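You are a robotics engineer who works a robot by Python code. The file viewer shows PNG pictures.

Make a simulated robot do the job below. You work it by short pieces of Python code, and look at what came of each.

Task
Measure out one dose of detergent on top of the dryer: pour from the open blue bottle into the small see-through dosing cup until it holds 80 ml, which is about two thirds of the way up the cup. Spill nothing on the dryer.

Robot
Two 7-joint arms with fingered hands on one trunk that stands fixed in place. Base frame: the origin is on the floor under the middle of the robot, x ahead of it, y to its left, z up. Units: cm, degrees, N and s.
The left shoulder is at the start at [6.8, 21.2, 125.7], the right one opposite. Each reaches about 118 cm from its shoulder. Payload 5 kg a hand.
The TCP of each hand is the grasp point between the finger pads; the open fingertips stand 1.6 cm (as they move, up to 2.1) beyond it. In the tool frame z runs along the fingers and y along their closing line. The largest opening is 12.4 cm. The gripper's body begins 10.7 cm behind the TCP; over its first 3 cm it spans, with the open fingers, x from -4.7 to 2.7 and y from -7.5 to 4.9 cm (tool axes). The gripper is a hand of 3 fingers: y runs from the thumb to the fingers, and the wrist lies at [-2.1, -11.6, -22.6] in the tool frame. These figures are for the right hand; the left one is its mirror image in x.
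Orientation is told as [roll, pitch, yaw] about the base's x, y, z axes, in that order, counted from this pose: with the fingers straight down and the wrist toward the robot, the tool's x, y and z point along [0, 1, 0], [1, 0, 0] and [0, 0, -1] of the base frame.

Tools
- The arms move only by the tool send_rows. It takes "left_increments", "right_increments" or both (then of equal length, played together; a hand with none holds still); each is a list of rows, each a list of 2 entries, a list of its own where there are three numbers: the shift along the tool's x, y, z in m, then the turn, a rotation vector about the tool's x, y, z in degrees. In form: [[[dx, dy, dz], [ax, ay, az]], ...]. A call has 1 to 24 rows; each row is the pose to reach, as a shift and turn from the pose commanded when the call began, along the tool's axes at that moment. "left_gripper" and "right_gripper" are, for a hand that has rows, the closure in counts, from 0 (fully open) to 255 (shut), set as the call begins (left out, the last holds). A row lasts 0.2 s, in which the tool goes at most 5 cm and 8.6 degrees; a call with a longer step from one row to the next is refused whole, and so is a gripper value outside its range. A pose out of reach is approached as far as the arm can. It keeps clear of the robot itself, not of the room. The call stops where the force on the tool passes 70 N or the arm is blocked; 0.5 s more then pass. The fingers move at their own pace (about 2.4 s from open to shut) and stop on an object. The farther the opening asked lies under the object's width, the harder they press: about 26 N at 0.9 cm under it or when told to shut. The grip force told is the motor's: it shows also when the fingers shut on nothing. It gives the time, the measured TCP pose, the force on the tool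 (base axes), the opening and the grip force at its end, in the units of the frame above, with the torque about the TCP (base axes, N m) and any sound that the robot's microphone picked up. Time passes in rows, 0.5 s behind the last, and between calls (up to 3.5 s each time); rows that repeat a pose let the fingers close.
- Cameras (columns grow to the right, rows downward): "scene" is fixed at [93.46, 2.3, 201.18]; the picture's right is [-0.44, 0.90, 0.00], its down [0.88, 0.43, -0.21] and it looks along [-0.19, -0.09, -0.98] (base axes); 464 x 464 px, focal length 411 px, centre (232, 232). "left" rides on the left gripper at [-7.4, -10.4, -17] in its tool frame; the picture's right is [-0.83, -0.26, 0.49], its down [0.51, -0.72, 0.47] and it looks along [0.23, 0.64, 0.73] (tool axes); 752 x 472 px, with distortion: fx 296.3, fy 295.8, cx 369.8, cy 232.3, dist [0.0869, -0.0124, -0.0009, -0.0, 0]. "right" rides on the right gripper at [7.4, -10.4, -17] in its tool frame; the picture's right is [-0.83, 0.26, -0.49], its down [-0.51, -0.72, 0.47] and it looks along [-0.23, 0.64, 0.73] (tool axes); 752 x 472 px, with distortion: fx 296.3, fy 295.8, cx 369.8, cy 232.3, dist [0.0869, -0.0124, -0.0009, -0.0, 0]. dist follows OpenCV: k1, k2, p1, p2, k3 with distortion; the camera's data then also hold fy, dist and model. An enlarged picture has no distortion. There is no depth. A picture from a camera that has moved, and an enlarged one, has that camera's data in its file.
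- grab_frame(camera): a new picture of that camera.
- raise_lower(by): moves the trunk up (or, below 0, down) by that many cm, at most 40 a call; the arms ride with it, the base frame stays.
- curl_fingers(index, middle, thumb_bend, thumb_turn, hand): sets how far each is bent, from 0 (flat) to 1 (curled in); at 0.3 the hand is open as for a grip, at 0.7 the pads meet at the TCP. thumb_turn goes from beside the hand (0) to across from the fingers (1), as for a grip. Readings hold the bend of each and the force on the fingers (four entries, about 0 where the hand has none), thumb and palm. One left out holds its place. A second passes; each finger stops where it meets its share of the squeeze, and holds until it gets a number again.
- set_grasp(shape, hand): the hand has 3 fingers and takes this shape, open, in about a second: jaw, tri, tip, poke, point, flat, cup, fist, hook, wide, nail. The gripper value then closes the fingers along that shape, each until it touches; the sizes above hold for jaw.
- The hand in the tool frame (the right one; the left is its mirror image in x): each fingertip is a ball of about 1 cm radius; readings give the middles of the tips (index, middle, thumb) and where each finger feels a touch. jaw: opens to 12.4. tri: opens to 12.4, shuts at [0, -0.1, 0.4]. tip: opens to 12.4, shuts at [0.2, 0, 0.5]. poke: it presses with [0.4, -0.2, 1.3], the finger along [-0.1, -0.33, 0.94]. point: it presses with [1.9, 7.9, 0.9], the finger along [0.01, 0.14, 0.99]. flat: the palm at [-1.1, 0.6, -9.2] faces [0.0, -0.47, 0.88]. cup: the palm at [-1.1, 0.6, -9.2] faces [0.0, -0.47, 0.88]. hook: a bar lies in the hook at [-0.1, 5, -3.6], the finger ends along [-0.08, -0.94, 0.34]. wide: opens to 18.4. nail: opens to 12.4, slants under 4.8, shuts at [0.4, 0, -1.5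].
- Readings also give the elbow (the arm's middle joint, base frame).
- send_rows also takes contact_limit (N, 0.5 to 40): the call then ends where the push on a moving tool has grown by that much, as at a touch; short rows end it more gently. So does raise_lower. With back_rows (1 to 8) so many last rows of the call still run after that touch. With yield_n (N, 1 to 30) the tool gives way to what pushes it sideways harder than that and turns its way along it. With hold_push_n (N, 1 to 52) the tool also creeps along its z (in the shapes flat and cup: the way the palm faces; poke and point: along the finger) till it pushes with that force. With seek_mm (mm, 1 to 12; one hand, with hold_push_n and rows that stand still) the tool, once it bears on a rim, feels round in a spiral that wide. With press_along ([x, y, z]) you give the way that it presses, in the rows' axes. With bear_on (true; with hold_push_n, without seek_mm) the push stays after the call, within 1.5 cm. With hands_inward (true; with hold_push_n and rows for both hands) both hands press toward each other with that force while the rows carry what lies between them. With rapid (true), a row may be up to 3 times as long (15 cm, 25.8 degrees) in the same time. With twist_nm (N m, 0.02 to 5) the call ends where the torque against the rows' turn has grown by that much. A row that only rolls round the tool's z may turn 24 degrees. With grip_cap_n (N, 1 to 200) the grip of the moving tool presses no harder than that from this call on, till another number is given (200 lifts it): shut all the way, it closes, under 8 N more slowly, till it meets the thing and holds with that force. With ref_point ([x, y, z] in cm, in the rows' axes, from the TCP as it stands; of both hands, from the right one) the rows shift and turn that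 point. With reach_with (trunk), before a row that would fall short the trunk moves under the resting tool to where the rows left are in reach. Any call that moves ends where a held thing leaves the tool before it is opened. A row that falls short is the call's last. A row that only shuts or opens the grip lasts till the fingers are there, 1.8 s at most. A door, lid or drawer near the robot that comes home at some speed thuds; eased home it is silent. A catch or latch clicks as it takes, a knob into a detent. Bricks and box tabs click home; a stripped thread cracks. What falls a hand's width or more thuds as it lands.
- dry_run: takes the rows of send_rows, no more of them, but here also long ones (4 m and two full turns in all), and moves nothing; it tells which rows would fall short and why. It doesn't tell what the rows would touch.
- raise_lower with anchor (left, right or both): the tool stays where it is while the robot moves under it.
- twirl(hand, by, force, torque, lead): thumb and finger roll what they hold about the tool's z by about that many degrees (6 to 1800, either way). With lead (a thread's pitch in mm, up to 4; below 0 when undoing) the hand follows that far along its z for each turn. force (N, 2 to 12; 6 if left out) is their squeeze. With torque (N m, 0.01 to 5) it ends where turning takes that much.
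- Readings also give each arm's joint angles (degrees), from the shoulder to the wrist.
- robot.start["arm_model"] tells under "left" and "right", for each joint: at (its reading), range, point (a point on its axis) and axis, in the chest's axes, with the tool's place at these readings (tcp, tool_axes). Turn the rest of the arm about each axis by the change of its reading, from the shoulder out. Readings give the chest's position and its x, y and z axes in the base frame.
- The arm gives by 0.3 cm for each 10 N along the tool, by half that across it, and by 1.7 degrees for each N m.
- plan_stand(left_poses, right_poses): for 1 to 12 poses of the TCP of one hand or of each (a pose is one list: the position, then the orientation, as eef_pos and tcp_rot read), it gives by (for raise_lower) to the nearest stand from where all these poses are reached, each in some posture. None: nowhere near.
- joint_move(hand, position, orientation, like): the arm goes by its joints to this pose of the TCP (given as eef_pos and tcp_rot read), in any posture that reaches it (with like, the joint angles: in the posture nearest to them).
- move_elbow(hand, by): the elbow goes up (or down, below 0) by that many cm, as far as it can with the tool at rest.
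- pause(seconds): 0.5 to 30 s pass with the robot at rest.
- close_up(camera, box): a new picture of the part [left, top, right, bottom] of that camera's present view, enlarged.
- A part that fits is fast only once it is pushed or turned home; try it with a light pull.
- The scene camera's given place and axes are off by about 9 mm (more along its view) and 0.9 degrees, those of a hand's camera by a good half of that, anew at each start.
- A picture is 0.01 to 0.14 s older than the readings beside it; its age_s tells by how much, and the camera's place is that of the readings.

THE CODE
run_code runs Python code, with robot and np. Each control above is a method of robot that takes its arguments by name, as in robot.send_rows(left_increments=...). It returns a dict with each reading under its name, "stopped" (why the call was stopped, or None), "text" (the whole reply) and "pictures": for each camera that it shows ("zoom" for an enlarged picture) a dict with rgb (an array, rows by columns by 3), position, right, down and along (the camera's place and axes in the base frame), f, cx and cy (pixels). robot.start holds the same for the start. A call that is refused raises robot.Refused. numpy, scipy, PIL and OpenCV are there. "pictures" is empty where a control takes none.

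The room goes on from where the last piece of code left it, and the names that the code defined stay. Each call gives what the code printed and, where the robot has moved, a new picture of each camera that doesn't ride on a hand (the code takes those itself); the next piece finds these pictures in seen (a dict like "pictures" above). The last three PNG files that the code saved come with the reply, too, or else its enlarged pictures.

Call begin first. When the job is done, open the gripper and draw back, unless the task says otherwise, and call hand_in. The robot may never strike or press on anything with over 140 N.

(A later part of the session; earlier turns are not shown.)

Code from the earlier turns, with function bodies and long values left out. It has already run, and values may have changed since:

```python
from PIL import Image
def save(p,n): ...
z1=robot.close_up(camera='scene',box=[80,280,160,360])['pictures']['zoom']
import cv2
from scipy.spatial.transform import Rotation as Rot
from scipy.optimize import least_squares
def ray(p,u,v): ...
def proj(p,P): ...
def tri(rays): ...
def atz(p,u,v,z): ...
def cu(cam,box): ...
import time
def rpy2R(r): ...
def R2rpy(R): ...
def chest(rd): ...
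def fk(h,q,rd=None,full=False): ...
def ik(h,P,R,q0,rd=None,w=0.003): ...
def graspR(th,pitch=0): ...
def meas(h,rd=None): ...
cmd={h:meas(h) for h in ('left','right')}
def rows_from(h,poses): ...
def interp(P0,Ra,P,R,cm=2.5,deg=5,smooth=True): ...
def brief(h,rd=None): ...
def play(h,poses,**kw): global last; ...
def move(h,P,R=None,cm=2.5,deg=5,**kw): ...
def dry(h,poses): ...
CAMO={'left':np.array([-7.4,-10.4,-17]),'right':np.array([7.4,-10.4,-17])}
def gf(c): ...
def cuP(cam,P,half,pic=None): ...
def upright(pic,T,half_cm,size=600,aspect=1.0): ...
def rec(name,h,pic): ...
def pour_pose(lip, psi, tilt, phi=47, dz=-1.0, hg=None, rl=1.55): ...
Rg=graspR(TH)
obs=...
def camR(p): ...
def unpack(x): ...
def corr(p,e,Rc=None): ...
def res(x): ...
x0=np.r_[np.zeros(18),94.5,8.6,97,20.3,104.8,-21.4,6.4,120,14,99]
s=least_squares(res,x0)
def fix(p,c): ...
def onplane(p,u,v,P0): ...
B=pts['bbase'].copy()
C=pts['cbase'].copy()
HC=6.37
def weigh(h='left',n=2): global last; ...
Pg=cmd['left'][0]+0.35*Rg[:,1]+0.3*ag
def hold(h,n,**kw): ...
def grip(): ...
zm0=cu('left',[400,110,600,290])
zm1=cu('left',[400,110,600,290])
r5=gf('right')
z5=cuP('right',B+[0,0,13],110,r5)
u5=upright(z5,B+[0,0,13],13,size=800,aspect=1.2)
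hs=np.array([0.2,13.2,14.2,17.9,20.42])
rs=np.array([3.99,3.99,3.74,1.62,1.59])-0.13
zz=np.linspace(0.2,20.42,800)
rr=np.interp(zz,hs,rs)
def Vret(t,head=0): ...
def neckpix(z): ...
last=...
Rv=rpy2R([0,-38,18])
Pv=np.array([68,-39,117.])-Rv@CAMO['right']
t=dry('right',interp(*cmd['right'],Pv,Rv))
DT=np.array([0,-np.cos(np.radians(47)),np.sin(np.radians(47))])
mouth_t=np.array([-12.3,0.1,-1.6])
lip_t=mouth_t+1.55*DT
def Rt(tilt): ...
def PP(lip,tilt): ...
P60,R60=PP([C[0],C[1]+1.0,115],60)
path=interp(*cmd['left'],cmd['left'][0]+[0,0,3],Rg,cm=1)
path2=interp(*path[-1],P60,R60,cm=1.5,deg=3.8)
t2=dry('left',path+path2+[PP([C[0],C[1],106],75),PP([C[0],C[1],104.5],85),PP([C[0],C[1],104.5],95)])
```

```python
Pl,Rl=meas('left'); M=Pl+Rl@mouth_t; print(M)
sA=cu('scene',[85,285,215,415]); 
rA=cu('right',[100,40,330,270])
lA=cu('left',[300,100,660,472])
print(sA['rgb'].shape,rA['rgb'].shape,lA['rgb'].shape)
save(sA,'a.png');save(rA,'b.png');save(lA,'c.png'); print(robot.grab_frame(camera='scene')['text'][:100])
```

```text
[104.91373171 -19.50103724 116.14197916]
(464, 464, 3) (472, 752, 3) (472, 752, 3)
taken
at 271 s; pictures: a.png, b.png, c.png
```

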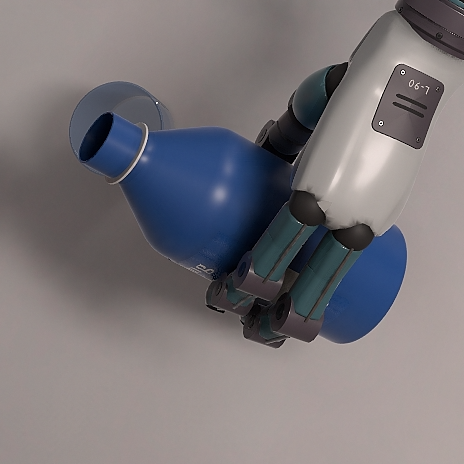

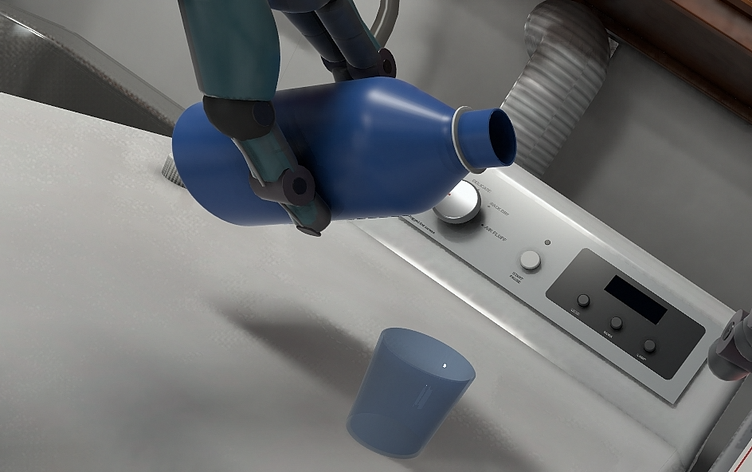

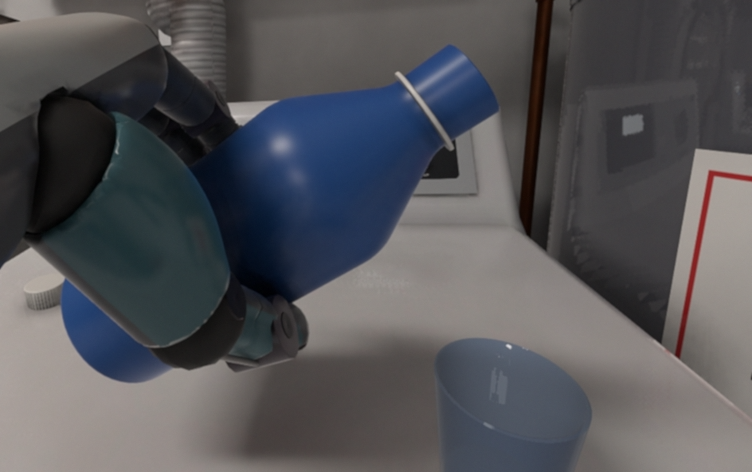

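```python
PH=np.array([0,0.15,0.5,13.2,13.7,14.2,17.9,18.2,20.42]); PR=np.array([3.6,3.8,3.99,3.99,3.92,3.74,1.66,1.6,1.59])
def bmask(p):
    im=cv2.GaussianBlur(np.asarray(p['rgb']).astype(np.float32),(0,0),0.7)
    R_,G_,B_=im[...,0],im[...,1],im[...,2]
    m=(((B_-R_)/(B_+R_+8)>0.30)&((B_-G_)/(B_+G_+8)>0.14)).astype(np.uint8)
    return cv2.morphologyEx(m,cv2.MORPH_OPEN,np.ones((2,2),np.uint8))
def rays(p,uv):
    x=(uv[:,0]-p['cx'])/p['f']; y=(uv[:,1]-p['cy'])/p['f']
    d=np.array(p['along'])+x[:,None]*np.array(p['right'])+y[:,None]*np.array(p['down'])
    return np.array(p['position']),d/np.linalg.norm(d,axis=1)[:,None]
def sil(o,D,M,u,PH=PH,PR=PR):
    # signed distance (cm) of rays to the solid; M mouth centre, u axis
    H=PH[-1]; base=M-u*H; c=M-u*H/2
    t0=(c-o)@D.T; ts=t0[:,None]+np.linspace(-13,13,261)[None]
    X=o+ts[...,None]*D[:,None]-base
    h=X@u; r=np.linalg.norm(X-h[...,None]*u,axis=2)
    a=r-np.interp(h,PH,PR); b=np.maximum(h-H,-h)
    s=np.where((a>0)&(b>0),np.hypot(a,b),np.maximum(a,b))
    return s.min(1)
def fitb(pics,M0,u0,show=None):
    data=[]
    for c,p in pics:
        pc=fix(p,c); m=bmask(p)
        cs,_=cv2.findContours(m,cv2.RETR_EXTERNAL,cv2.CHAIN_APPROX_NONE)
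        uv=np.vstack([k[:,0] for k in cs if len(k)>40]).astype(float)[::4]
        H,W=m.shape; uv=uv[(uv[:,0]>2)&(uv[:,0]<W-3)&(uv[:,1]>2)&(uv[:,1]<H-3)]
        data.append([pc,uv,*rays(pc,uv)])
    e1=np.cross(u0,[1,0,0.]);e1/=np.linalg.norm(e1);e2=np.cross(u0,e1)
    def un(x):
        u=u0+x[3]*e1/15+x[4]*e2/15; return M0+x[:3],u/np.linalg.norm(u)
    x=np.zeros(5)
    for thr,fs in ((1.2,0.3),(0.4,0.1),(0.2,0.05)):
        sel=[np.abs(sil(o,D,*un(x)))<thr for _,_,o,D in data]
        s=least_squares(lambda x:np.concatenate([sil(o,D[k],*un(x))+0.02 for (_,_,o,D),k in zip(data,sel)]),x,loss='cauchy',f_scale=fs,diff_step=None,x_scale=1,max_nfev=12); x=s.x
    M,u=un(x)
    if show:
        ims=[]
        for (c,p),(pc,uv,o,D),k in zip(pics,data,sel):
            im=np.asarray(p['rgb']).astype(np.uint8).copy()
            for q in uv[k]: cv2.circle(im,(int(q[0]),int(q[1])),1,(0,255,0),-1)
            f1=np.cross(u,[1,0,0.]);f1/=np.linalg.norm(f1);f2=np.cross(u,f1); an=np.linspace(0,2*np.pi,40)
            for h,r in ((20.42,1.59),(18.37,1.9),(13.2,3.99),(0.4,3.95)):
                for q in proj(pc,M-u*(20.42-h)+r*(np.cos(an)[:,None]*f1+np.sin(an)[:,None]*f2)): cv2.circle(im,(int(q[0]),int(q[1])),1,(255,0,0),-1)
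            for h,r in ((HC,3.13),(0,2.54)):
                for q in proj(pc,C+np.c_[r*np.cos(an),r*np.sin(an),h+0*an]): cv2.circle(im,(int(q[0]),int(q[1])),1,(255,255,0),-1)
            ims.append(np.pad(im,((0,472-im.shape[0]),(0,752-im.shape[1]),(0,0))))
        Image.fromarray(np.vstack(ims)).save(show)
    return M,u,float(np.median(np.abs(s.fun))),[int(k.sum()) for k in sel]
t0=time.time()
Mf,uf,e,n=fitb([('scene',sA),('right',rA),('left',lA)],M,-Rl[:,0],'a.png'); print(time.time()-t0)
print(Mf,uf,e,n,'tilt',np.degrees(np.arccos(uf[2])))
print('in tool',Rl.T@(Mf-Pl),Rl.T@uf)
print('rim',tri([ray(fix(rA,'right'),428,358),ray(fix(lA,'left'),514,388),ray(fix(z1,'scene'),218,239)]))
```

```text
3.169748067855835
[104.22210221 -18.39567715 116.38565174] [-0.08585516 -0.82204056  0.56291936] 0.05179181043665061 [82, 83, 148] tilt 55.74206760236424
in tool [-11.46478005   0.11404021  -2.63041695] [-0.99336164 -0.01313495 -0.11428094]
rim (array([104.57103139, -21.20608432, 102.39315359]), [0.11, 0.36, 0.3])
at 271 s; pictures: a.png
```

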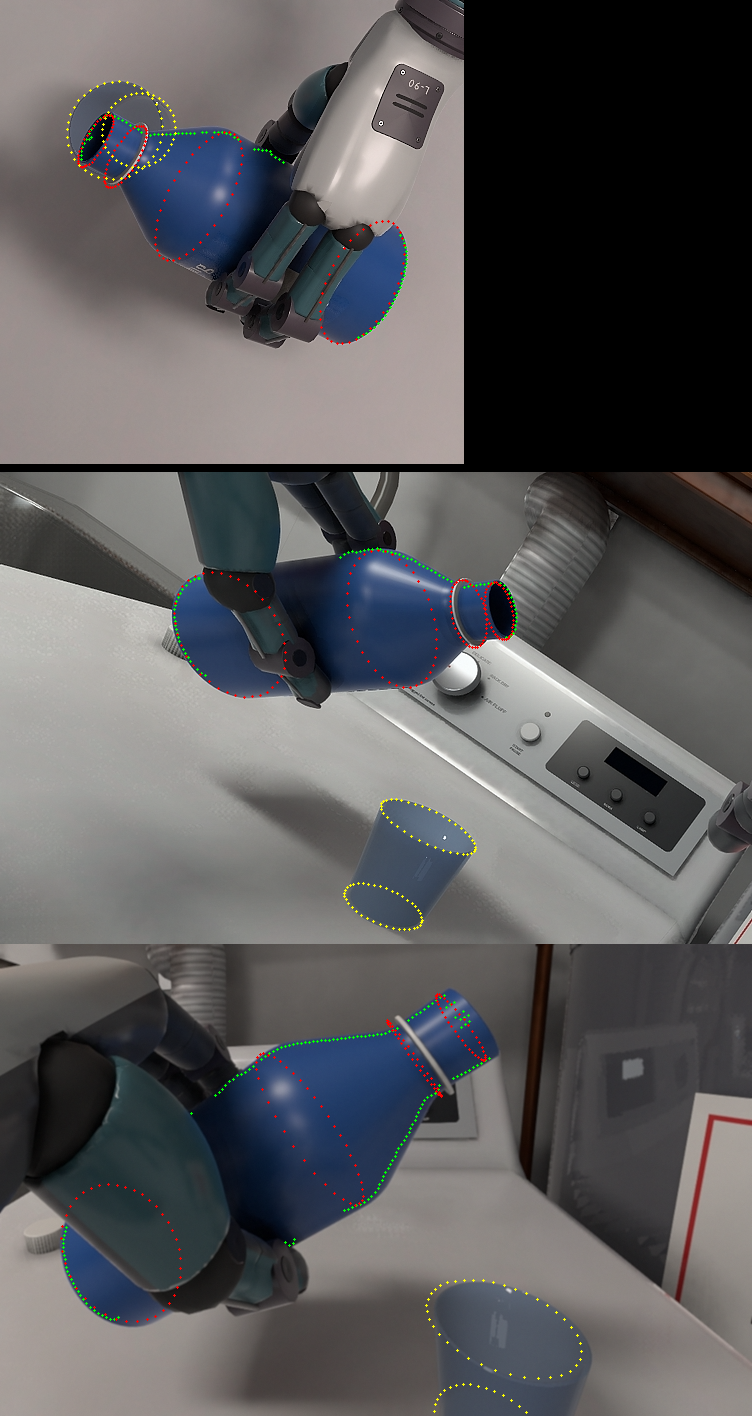

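```python
obs+=[('rim','left',lA,513,388),('rim','right',rA,428,358),('cbase','right',rA,385,435),('m2','scene',sA,96.5,137),('m2','right',rA,502,137),('m2','left',lA,475,77.5)]
_unp=unpack
def unpack(x):
    E,p=_unp(x); p['m2']=x[28:31]; return E,p
s=least_squares(res,np.r_[s.x[:28] if len(s.x)>=28 else x0,Mf]); E,pts=unpack(s.x); xBA=s.x.copy()
print({k:v.round(2) for k,v in E.items()}); print({k:v.round(2) for k,v in pts.items()})
print([ (o[0],o[1],round(float(np.linalg.norm(r_)),1)) for o,r_ in zip(obs,s.fun[:3*len(obs)].reshape(-1,3))])
C=pts['cbase'].copy(); HC=pts['rim'][2]-C[2]; ZT=C[2]
Mf,uf,e,n=fitb([('scene',sA),('right',rA),('left',lA)],pts['m2'],uf,'a.png'); print(Mf,uf,e,n,'tilt',np.degrees(np.arccos(uf[2])))
mt=Rl.T@(Mf-Pl); ut=Rl.T@uf; print(mt,ut)
```

```text
{'scene': array([ 0.17,  0.05, -0.61,  0.16,  0.52,  0.29]), 'left': array([ 0.03,  0.53,  1.2 , -0.24,  0.31,  0.26]), 'right': array([-0.1 ,  0.16, -0.28, -0.09,  0.02,  0.18])}
{'mouth': array([ 94.21,   9.36, 116.46]), 'bbase': array([94.21,  9.36, 96.01]), 'rim': array([104.87, -21.15, 102.3 ]), 'cbase': array([104.87, -21.15,  96.01]), 'cap': array([119.81,  14.92,  98.6 ]), 'lthumb': array([ 79.84,  13.65, 105.97]), 'm2': array([104.12, -18.6 , 116.53])}
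[('mouth', 'scene', 0.5), ('mouth', 'left', 0.5), ('mouth', 'right', 0.6), ('mouth', 'left', 0.9), ('mouth', 'left', 0.6), ('bbase', 'right', 2.3), ('rim', 'scene', 0.2), ('rim', 'left', 0.3), ('rim', 'right', 0.8), ('rim', 'right', 1.6), ('cbase', 'scene', 0.9), ('cbase', 'left', 0.8), ('cbase', 'right', 0.3), ('cbase', 'right', 0.9), ('cap', 'scene', 0.5), ('cap', 'left', 0.3), ('cap', 'right', 0.4), ('lthumb', 'scene', 0.2), ('lthumb', 'right', 0.1), ('rim', 'left', 1.3), ('rim', 'right', 0.8), ('cbase', 'right', 0.2), ('m2', 'scene', 0.4), ('m2', 'right', 0.3), ('m2', 'left', 0.2)]
[104.47103753 -18.45726462 116.38800281] [-0.07442032 -0.82205795  0.56451958] 0.05212921751072065 [84, 87, 140] tilt 55.63106357218298
[-11.51961715   0.276889    -2.44004758] [-0.99419614 -0.00381608 -0.10751495]
at 271 s; pictures: a.png
```

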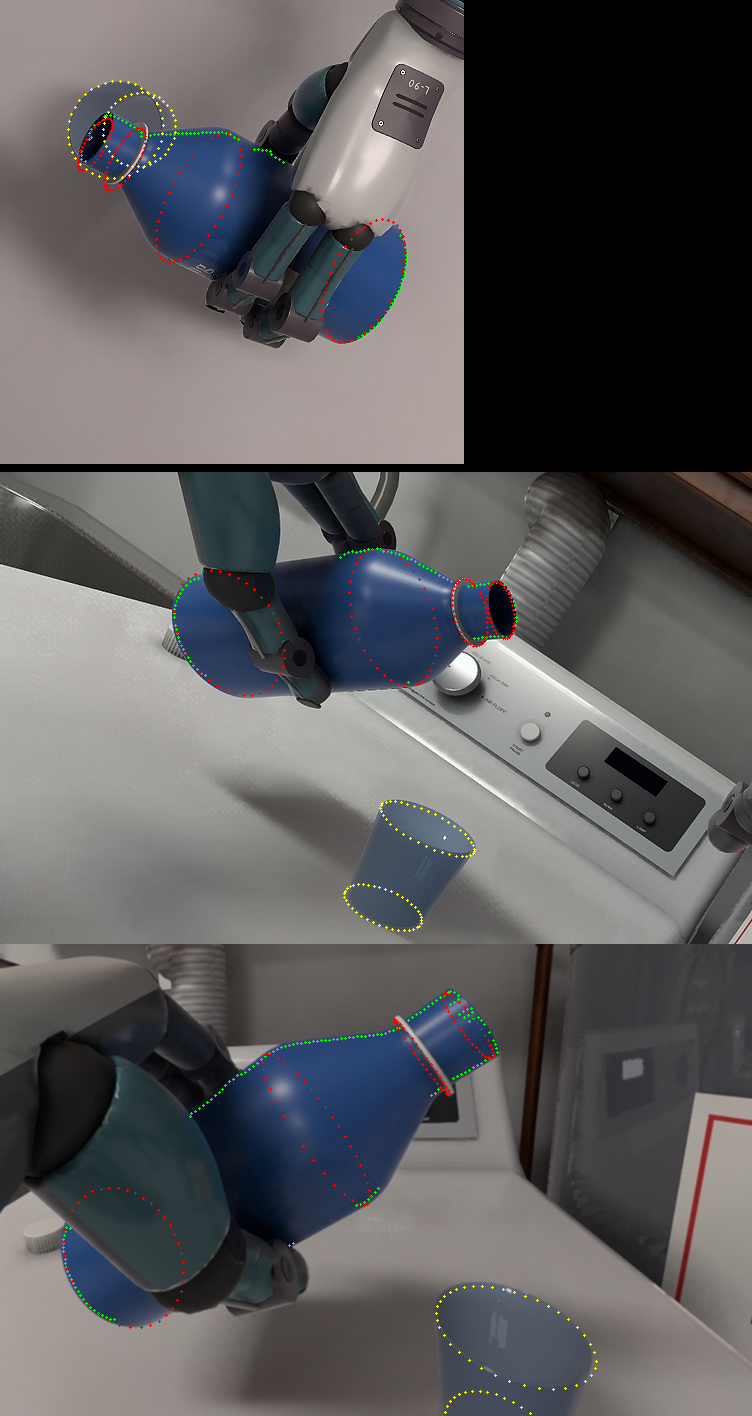

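```python
PSI=np.radians(-95); dH=np.array([np.cos(PSI),np.sin(PSI),0]); UP=np.array([0,0,1.])
def uvec(t): t=np.radians(t); return dH*np.sin(t)+UP*np.cos(t)
def nvec(t): t=np.radians(t); return dH*np.cos(t)-UP*np.sin(t)
def state():
    P,R=meas('left'); M=P+R@mt; u=R@ut
    n=-(UP-u*u[2]); n/=np.linalg.norm(n)
    return M,u,M+1.5*n,np.degrees(np.arccos(u[2])),(M-20.3*u+4*n)[2]-ZT
def bp(lip,t):
    R=cmd['left'][1]; u=R@ut; t0=np.degrees(np.arccos(u[2]))
    ud=uvec(t0); ax=np.cross(u,ud)
    R=Rot.from_rotvec(ax).as_matrix()@R
    R=Rot.from_rotvec(np.cross(UP,dH)*np.radians(t-t0)).as_matrix()@R
    return np.array(lip,float)-1.5*nvec(t)-R@mt,R
def goto(lip,t,n):
    cmd['left']=meas('left'); _,_,l0,t0,_=state()
    ps=[]
    for i in range(1,n+1):
        s_=i/n; s_=s_*s_*(3-2*s_); ps.append(bp(l0+(np.array(lip)-l0)*s_,t0+(t-t0)*s_))
    return ps
def look(show='a.png',upd=True):
    global mt,ut,sA,rA,lA
    M,u,lip,t,cl=state(); Pl,Rl=meas('left')
    sA=cu('scene',[85,285,215,415]); rA=cu('right',[100,60,310,270]); lA=cu('left',[300,90,640,400])
    Mf,uf,e,n=fitb([('scene',sA),('right',rA),('left',lA)],M,u,show)
    if upd: mt=Rl.T@(Mf-Pl); ut=Rl.T@uf
    M2,u2,lip2,t2,cl2=state()
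    print('pred tilt',round(t,2),'fit tilt',round(np.degrees(np.arccos(uf[2])),2),'dM',(Mf-M).round(2),'lip-rim',(lip2-C-[0,0,HC]).round(2),'base clear',round(cl2,2),'err',round(e,3),n,'mt',mt.round(2),'ut',ut.round(3))
def bmask(p):
    im=cv2.GaussianBlur(np.asarray(p['rgb']).astype(np.float32),(0,0),0.7)
    R_,G_,B_=im[...,0],im[...,1],im[...,2]
    m=(((B_-R_)/(B_+R_+8)>0.16)&((B_-G_)/(B_+G_+8)>0.10)).astype(np.uint8)
    return cv2.morphologyEx(m,cv2.MORPH_OPEN,np.ones((2,2),np.uint8))
Mf,uf,e,n=fitb([('scene',sA),('right',rA),('left',lA)],Mf,uf); print(Mf,uf,e,n,'tilt',np.degrees(np.arccos(uf[2])))
mt=Rl.T@(Mf-Pl); ut=Rl.T@uf
ps=goto([C[0],C[1]+0.3,108.5],72,18); print(ps[-1][0])
play('left',ps+[ps[-1]]*2); brief('left'); grip()
look()
```

```text
[104.3231981  -18.46473514 116.41597804] [-0.07980076 -0.82587832  0.55817277] 0.039635497902303196 [92, 131, 184] tilt 56.07047339340188
[106.56054609  -9.6834416  105.19215218]
left t 275.0 P [106.67, -9.66, 105.33] rot [-19.5, -42.4, 13.6] F [1.0, 0.5, -3.7] T [-0.05, -0.04, -0.03] open 6.44 gf 26.0 q [86.2, 5.4, -52.1, 65.4, -16.2, -47.8, 75.9] el [49.5, 22.77, 104.17] stopped None
ff [13.5, 8.2, 0.1, 0.0, 26.8, 0.0] tips [[-0.75, 4.19, 0.48], [1.55, 4.43, 0.47], [0.05, -4.55, 0.38]] touch [[-0.75, 3.79, -0.19], [1.61, 3.79, 0.12], [-0.05, -3.71, 0.2]] mean [0.03, -0.23, -3.73]
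pred tilt 71.94 fit tilt 71.77 dM [-0.14 -0.09 -0.11] lip-rim [-0.    0.23  6.24] base clear 3.8 err 0.049 [92, 118, 193] mt [-1.159e+01 -1.000e-02 -2.560e+00] ut [-0.993 -0.019 -0.116]
at 275 s; pictures: scene, a.png
```

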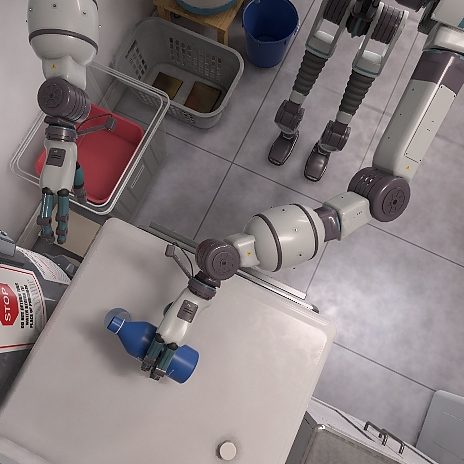

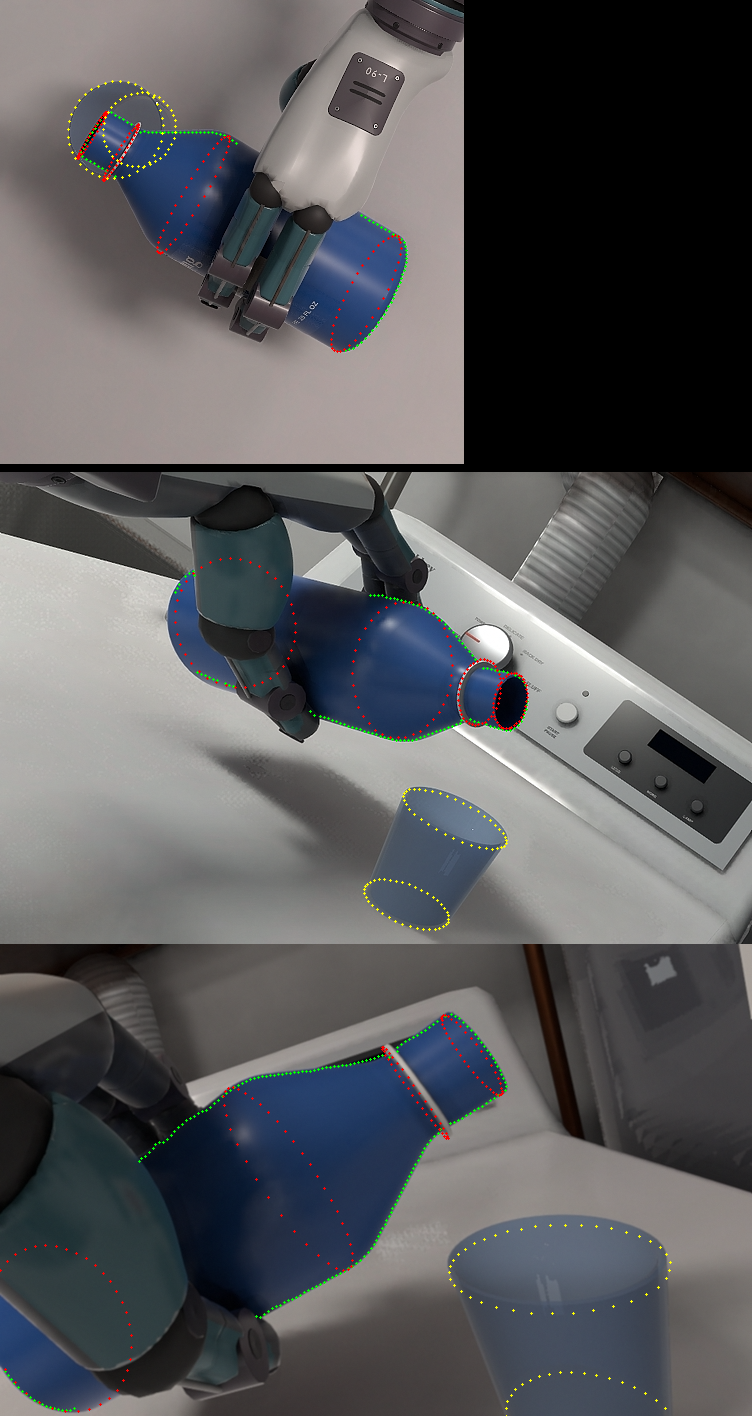

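```python
def thumbz():
    P,R=meas('left'); return round((P+R@np.array(last['left_fingertips'][2]))[2]-ZT,2)
RB=[200,150,290,268]
def mon(name='b.png'):
    global rM,lM,uM
    rM=cu('right',RB); uM=upright(fix(rM,'right'),C+[0,0.5,6.0],7.5,size=750,aspect=0.8)
    lM=cu('left',[430,110,690,400]); ul=upright(fix(lM,'left'),C+[0,0.5,6.0],7.5,size=750,aspect=0.8)
    Image.fromarray(np.hstack([uM['rgb'],ul['rgb']])).save(name)
ps=goto([C[0],C[1]+0.3,C[2]+HC+3.3],77,12)
play('left',ps+[ps[-1]]*2); brief('left'); grip(); print('thumb',thumbz())
mon(); look()
```

```text
left t 278.1 P [106.38, -9.39, 103.51] rot [-12.5, -43.8, 9.1] F [0.2, -0.3, -3.3] T [-0.1, -0.02, -0.03] open 6.44 gf 26.7 q [86.3, 5.6, -54.5, 64.7, -17.9, -48.3, 74.4] el [49.37, 22.8, 103.71] stopped None
ff [13.6, 7.0, 0.0, 0.1, 25.6, 0.1] tips [[-0.75, 4.19, 0.48], [1.46, 4.4, 0.56], [0.05, -4.55, 0.38]] touch [[-0.82, 3.75, -0.26], [1.62, 3.73, 0.19], [0.03, -3.83, 0.23]] mean [-0.11, -0.2, -3.57]
thumb 4.07
pred tilt 77.06 fit tilt 75.73 dM [0.16 0.03 0.23] lip-rim [-0.09  0.24  3.59] base clear 2.45 err 0.053 [75, 105, 188] mt [-11.6    0.27  -2.61] ut [-0.991 -0.006 -0.136]
at 278 s; pictures: scene, b.png, a.png
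```

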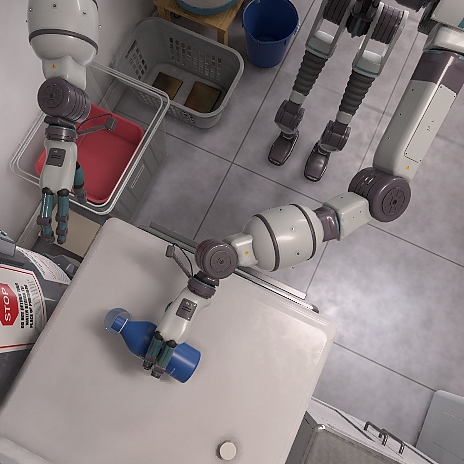

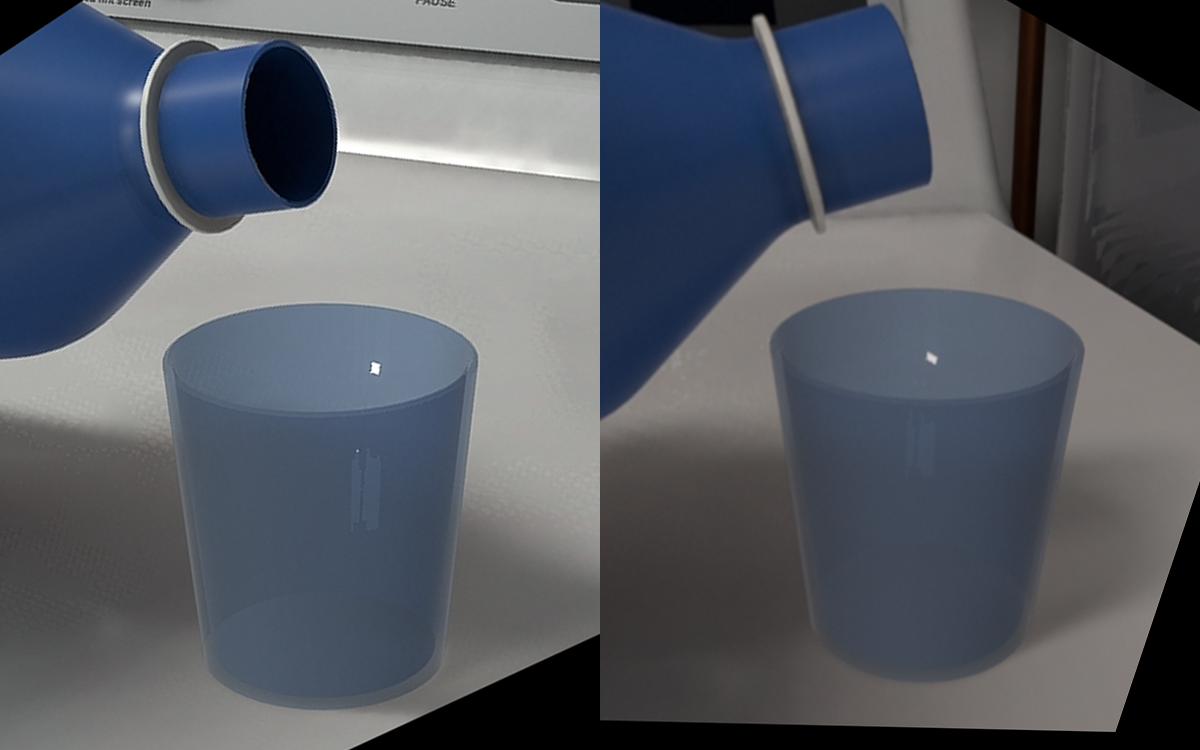

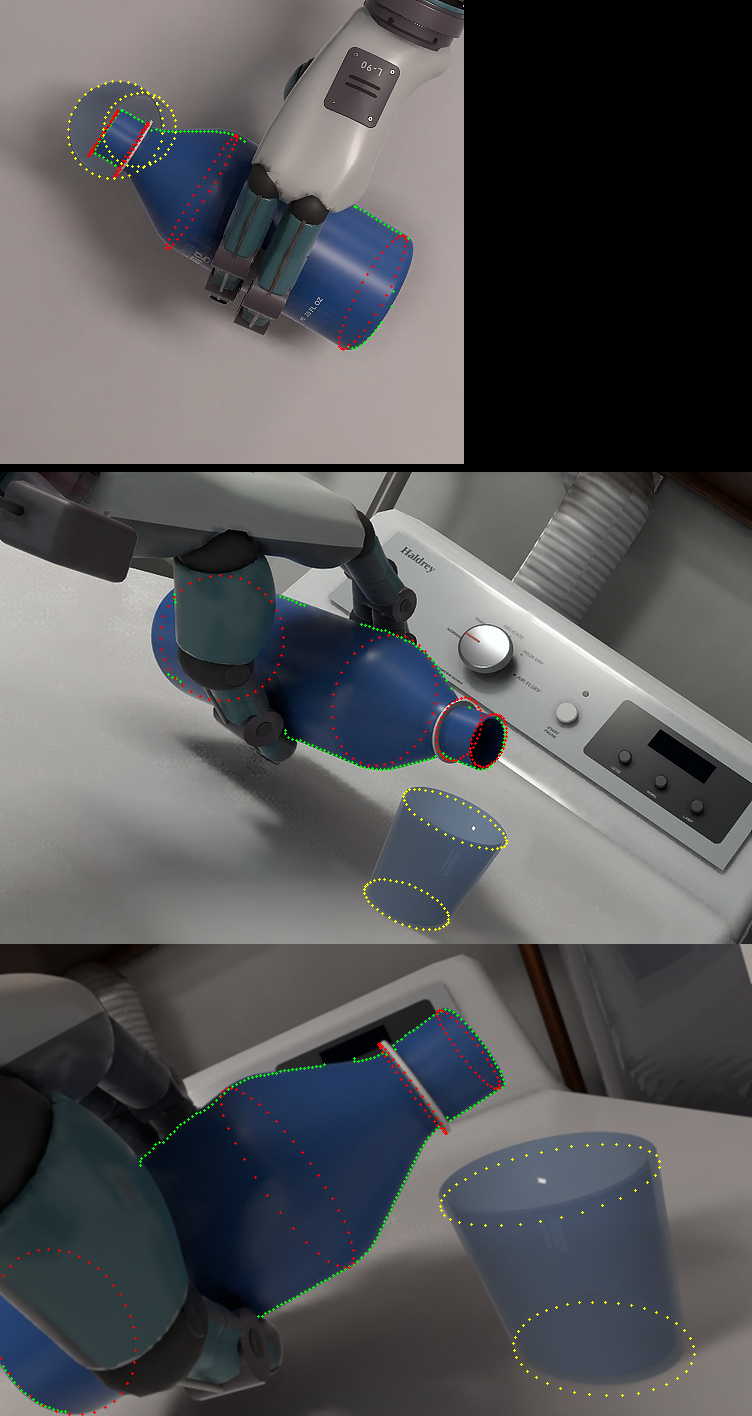

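```python
ut=np.array([-0.992,-0.012,-0.127]); ut/=np.linalg.norm(ut); mt=np.array([-11.6,0.17,-2.62])
print(state())
ps=goto([C[0]+0.05,C[1]+0.2,C[2]+HC+2.5],80,10)
play('left',ps+[ps[-1]]*2); brief('left'); grip(); print('thumb',thumbz(),state())
mon()
g=(255*(uM['rgb'][30:330,150:450]/255.)**0.45).astype(np.uint8); Image.fromarray(cv2.resize(g,None,fx=2,fy=2)).save('a.png')
```

```text
(array([104.73857471, -20.54800333, 107.28597467]), array([-0.0911871 , -0.96743762,  0.23611302]), array([104.70533931, -20.90061   , 105.82838627]), np.float64(76.34275930416207), np.float64(2.5914448226577633))
left t 280.5 P [106.73, -9.16, 103.12] rot [-7.1, -44.6, 5.7] F [-0.5, 0.5, -3.0] T [-0.06, -0.01, 0.02] open 6.41 gf 25.7 q [86.9, 5.2, -55.6, 63.6, -18.9, -49.1, 72.3] el [49.72, 22.4, 104.45] stopped None
ff [13.8, 7.8, 0.0, 0.0, 26.7, 0.0] tips [[-0.75, 4.19, 0.48], [1.46, 4.4, 0.56], [0.05, -4.55, 0.38]] touch [[-0.86, 3.83, -0.21], [1.64, 3.87, 0.13], [0.02, -3.84, 0.26]] mean [0.06, 0.07, -4.07]
thumb 3.64 (array([105.14329572, -20.56117801, 106.11145609]), array([-0.08599624, -0.98192891,  0.16858308]), array([105.12123369, -20.81308839, 104.63292491]), np.float64(80.29455367497292), np.float64(2.7319367513483996))
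at 281 s; pictures: scene, b.png, a.png
```

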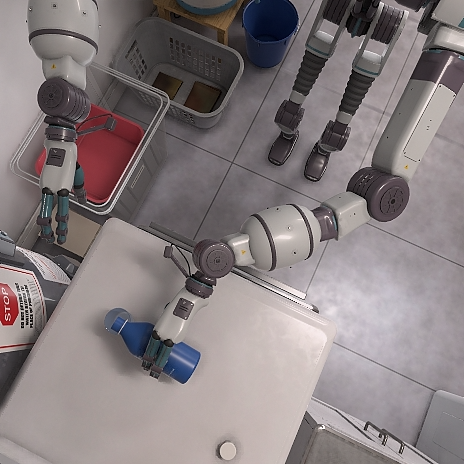

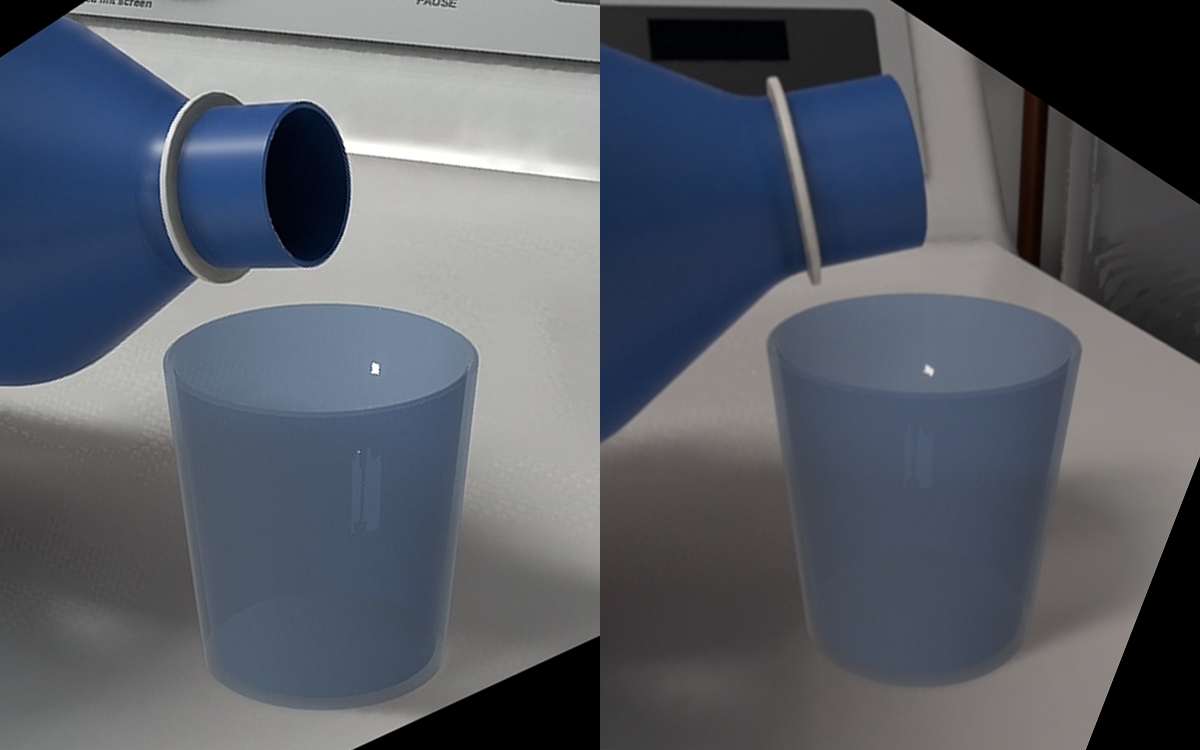

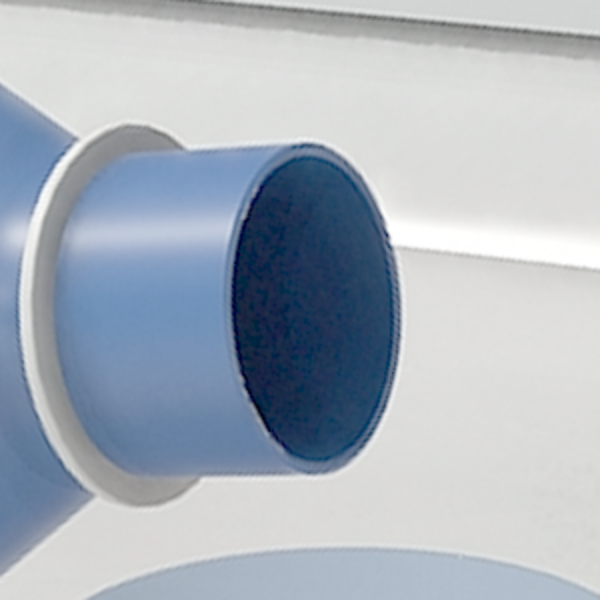

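```python
cmd['left']=meas('left'); _,_,LIP,T0,_=state(); PB,RBs=cmd['left']; AX=np.cross(UP,dH); tcur=T0
def tp(t,off=(0,0,0)):
    dR=Rot.from_rotvec(AX*np.radians(t-T0)).as_matrix()
    return LIP+dR@(PB-LIP)+np.array(off)+UP*max(0,79-t)*0.33,dR@RBs
def tilt(t,n,extra=0):
    global tcur
    ps=[tp(tcur+(t-tcur)*(i+1)/n) for i in range(n)]; ok=play('left',ps+[ps[-1]]*extra); tcur=t; return ok
rfix=fix(rM,'right')
def snap():
    p=cu('right',RB); return upright(fix(p,'right'),C+[0,0.5,6.0],7.5,size=750,aspect=0.8)
ref=uM['rgb'].astype(float)
def stream(u):
    a=u['rgb'].astype(float)[286:298,270:400].mean(0); b=ref[286:298,270:400].mean(0)
    d=a-b; d-=np.median(d,axis=0)
    c=u['rgb'].astype(float)[640:690,260:400].mean((0,1))-ref[640:690,260:400].mean((0,1))
    return float(np.abs(d).max()),c.round(1)
log=[]
for k in range(6):
    tilt(tcur+0.7,2,1)
    u=snap(); s_,c_=stream(u); log.append(u['rgb'])
    print(last['clock'],round(tcur,1),round(state()[3],2),round(s_,1),c_,last['left_contact_force'])
    if s_>22 or np.abs(c_).max()>12:
        tilt(tcur-4,3,2); log.append(snap()['rgb']); print('back',last['clock']); break
Image.fromarray(np.hstack([im[50:730,130:510] for im in log[-4:]])).save('a.png')
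```

```text
282.0 81.0 80.61 1.8 [-13.8 -15.8 -18.4] [-0.3, -0.3, -3.9]
back 283.1
at 283 s; pictures: scene, a.png
```

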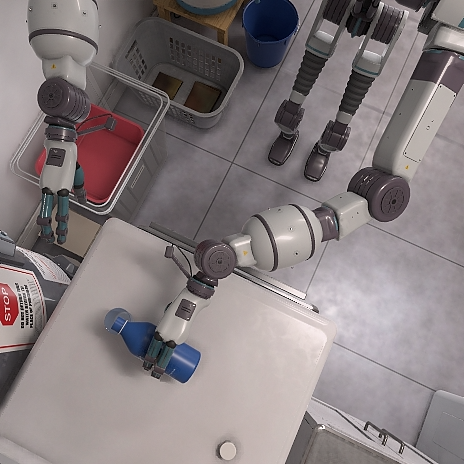

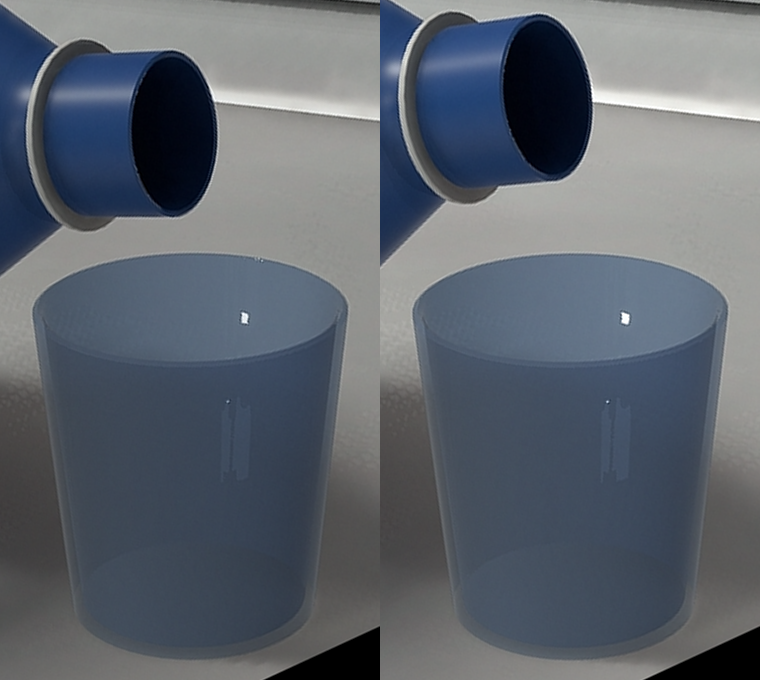

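```python
def stream(u):
    im=u['rgb'].astype(float)
    out=[]
    for y0,y1 in ((286,298),(320,345)):
        a=im[y0:y1,255:365].mean(0); b=ref[y0:y1,255:365].mean(0)
        d=np.log(a/b); d-=np.median(d,axis=0); out.append(float(np.abs(d).max()))
    L=np.log((im[640:690,260:400].mean((0,1))/im[450:520,220:330].mean((0,1)))/(ref[640:690,260:400].mean((0,1))/ref[450:520,220:330].mean((0,1))))
    return max(out),L.round(2)
log=[]
tilt(81.0,4)
for k in range(6):
    tilt(tcur+0.7,2,1)
    u=snap(); s_,c_=stream(u); log.append(u['rgb'])
    print(last['clock'],round(tcur,1),round(state()[3],2),round(s_,2),c_,last['left_contact_force'])
    if s_>0.15 or np.abs(c_).max()>0.15:
        tilt(tcur-4,3,2); log.append(snap()['rgb']); print('back',last['clock']); break
Image.fromarray(np.hstack([im[50:730,130:510] for im in log[-4:]])).save('a.png')
```

```text
285.1 81.7 81.41 0.01 [ 0.  0. -0.] [-0.2, -0.6, -4.5]
285.7 82.4 82.34 0.01 [ 0. -0. -0.] [0.1, 0.0, -3.0]
286.4 83.1 82.71 0.01 [-0. -0. -0.] [0.3, 0.1, -3.8]
287.6 83.8 83.33 0.01 [ 0. -0. -0.] [0.3, -0.3, -3.2]
288.9 84.5 84.31 0.01 [-0.   -0.   -0.01] [0.4, 0.5, -4.6]
290.1 85.2 84.88 0.01 [-0. -0. -0.] [-0.4, -0.2, -2.9]
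at 291 s; pictures: scene, a.png
```

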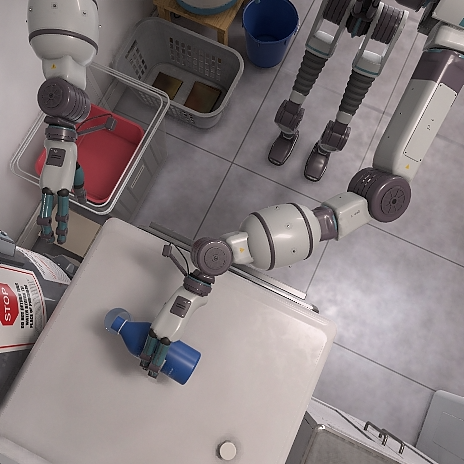

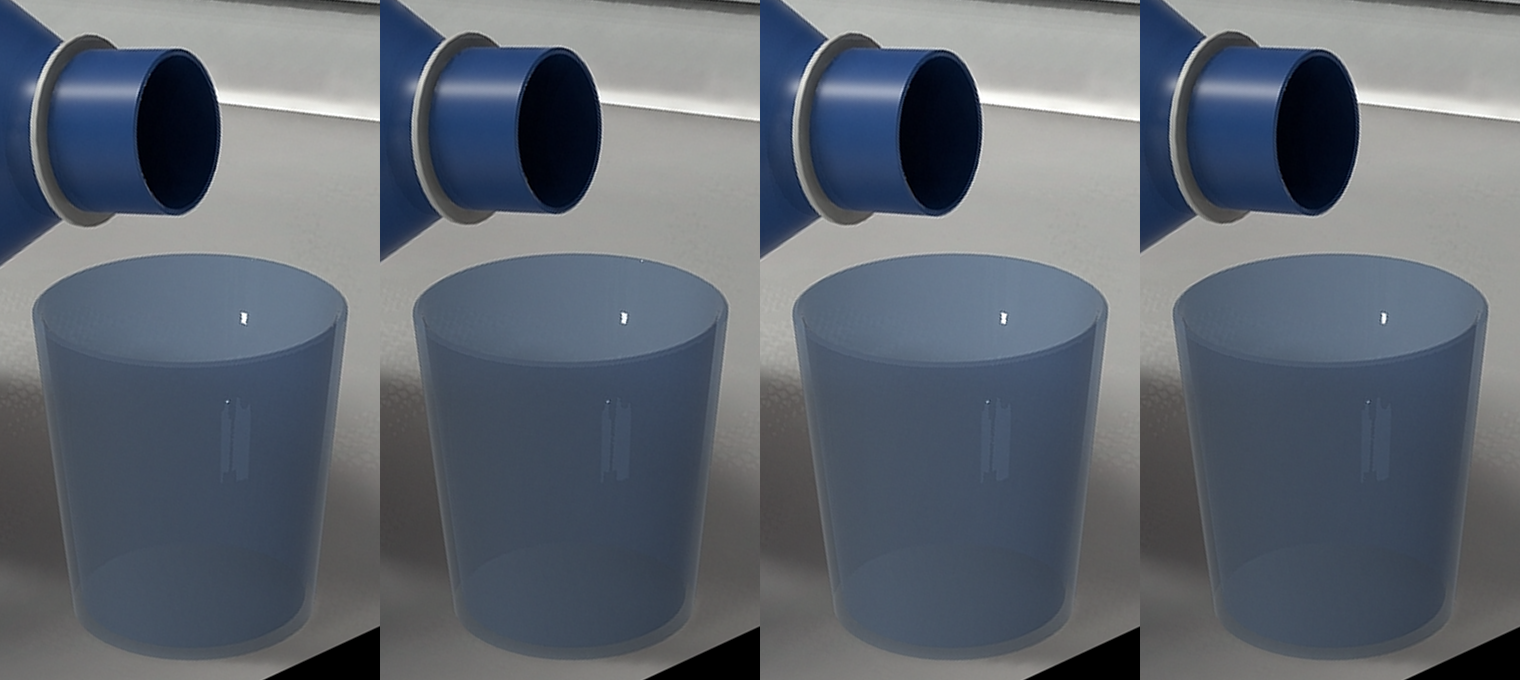

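```python
mon(); look(upd=False); grip(); print(last['clock'])
```

```text
pred tilt 84.88 fit tilt 84.29 dM [-0.4  -0.08  0.15] lip-rim [0.11 0.43 2.35] base clear 4.33 err 0.064 [76, 112, 172] mt [-11.6    0.17  -2.62] ut [-0.992 -0.012 -0.127]
ff [15.2, 8.8, 0.1, 0.1, 29.1, 0.0] tips [[-0.81, 4.1, 0.53], [1.46, 4.4, 0.56], [0.05, -4.46, 0.42]] touch [[-0.74, 3.76, -0.21], [1.59, 3.69, 0.23], [-0.04, -3.84, 0.22]] mean None
290.1
at 292 s; pictures: b.png, a.png
```

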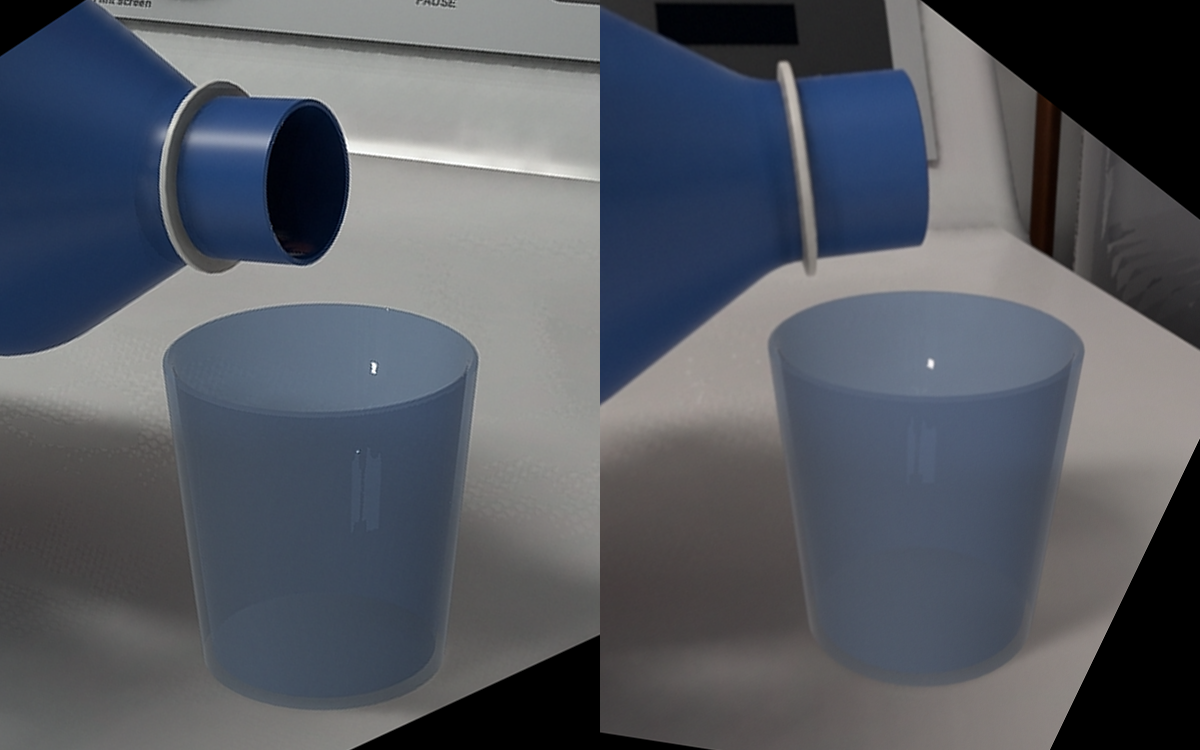

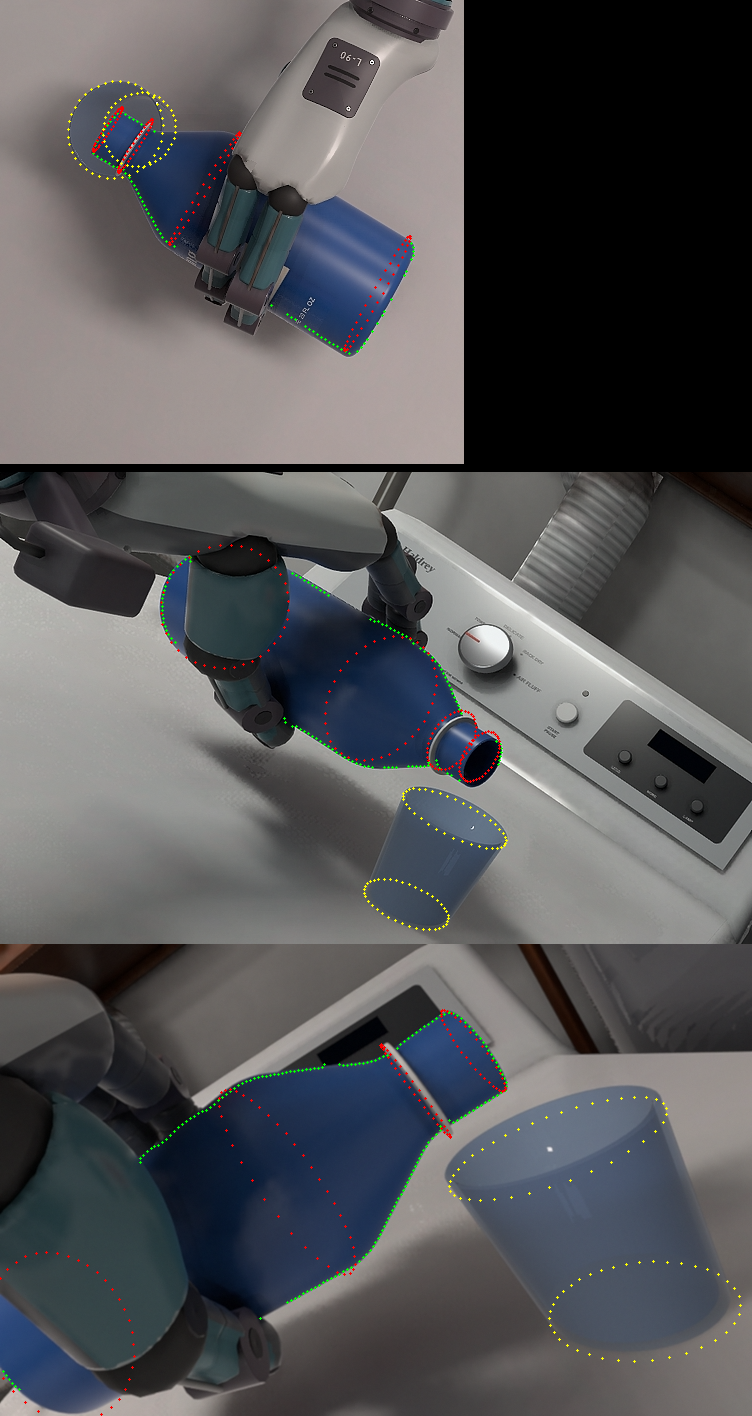

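```python
log=[]
for k in range(5):
    tilt(tcur+0.5,2,3)
    u=snap(); s_,c_=stream(u); log.append(u['rgb'])
    print(last['clock'],round(tcur,1),round(state()[3],2),round(s_,2),c_,last['left_contact_force'])
    if s_>0.12 or np.abs(c_).max()>0.12:
        tflow=tcur
        tilt(tcur,3); log.append(snap()['rgb']); print(last['clock'])
        tilt(tcur-4,3,3); log.append(snap()['rgb']); print('back',last['clock']); break
Image.fromarray(np.hstack([im[50:730,130:510] for im in log[-4:]])).save('a.png')
```

```text
293.4 85.7 85.29 0.01 [-0. -0. -0.] [-0.3, 0.1, -4.6]
295.0 86.2 85.8 0.34 [-0. -0. -0.] [0.8, 0.4, -4.0]
296.2
back 298.0
at 298 s; pictures: scene, a.png
```

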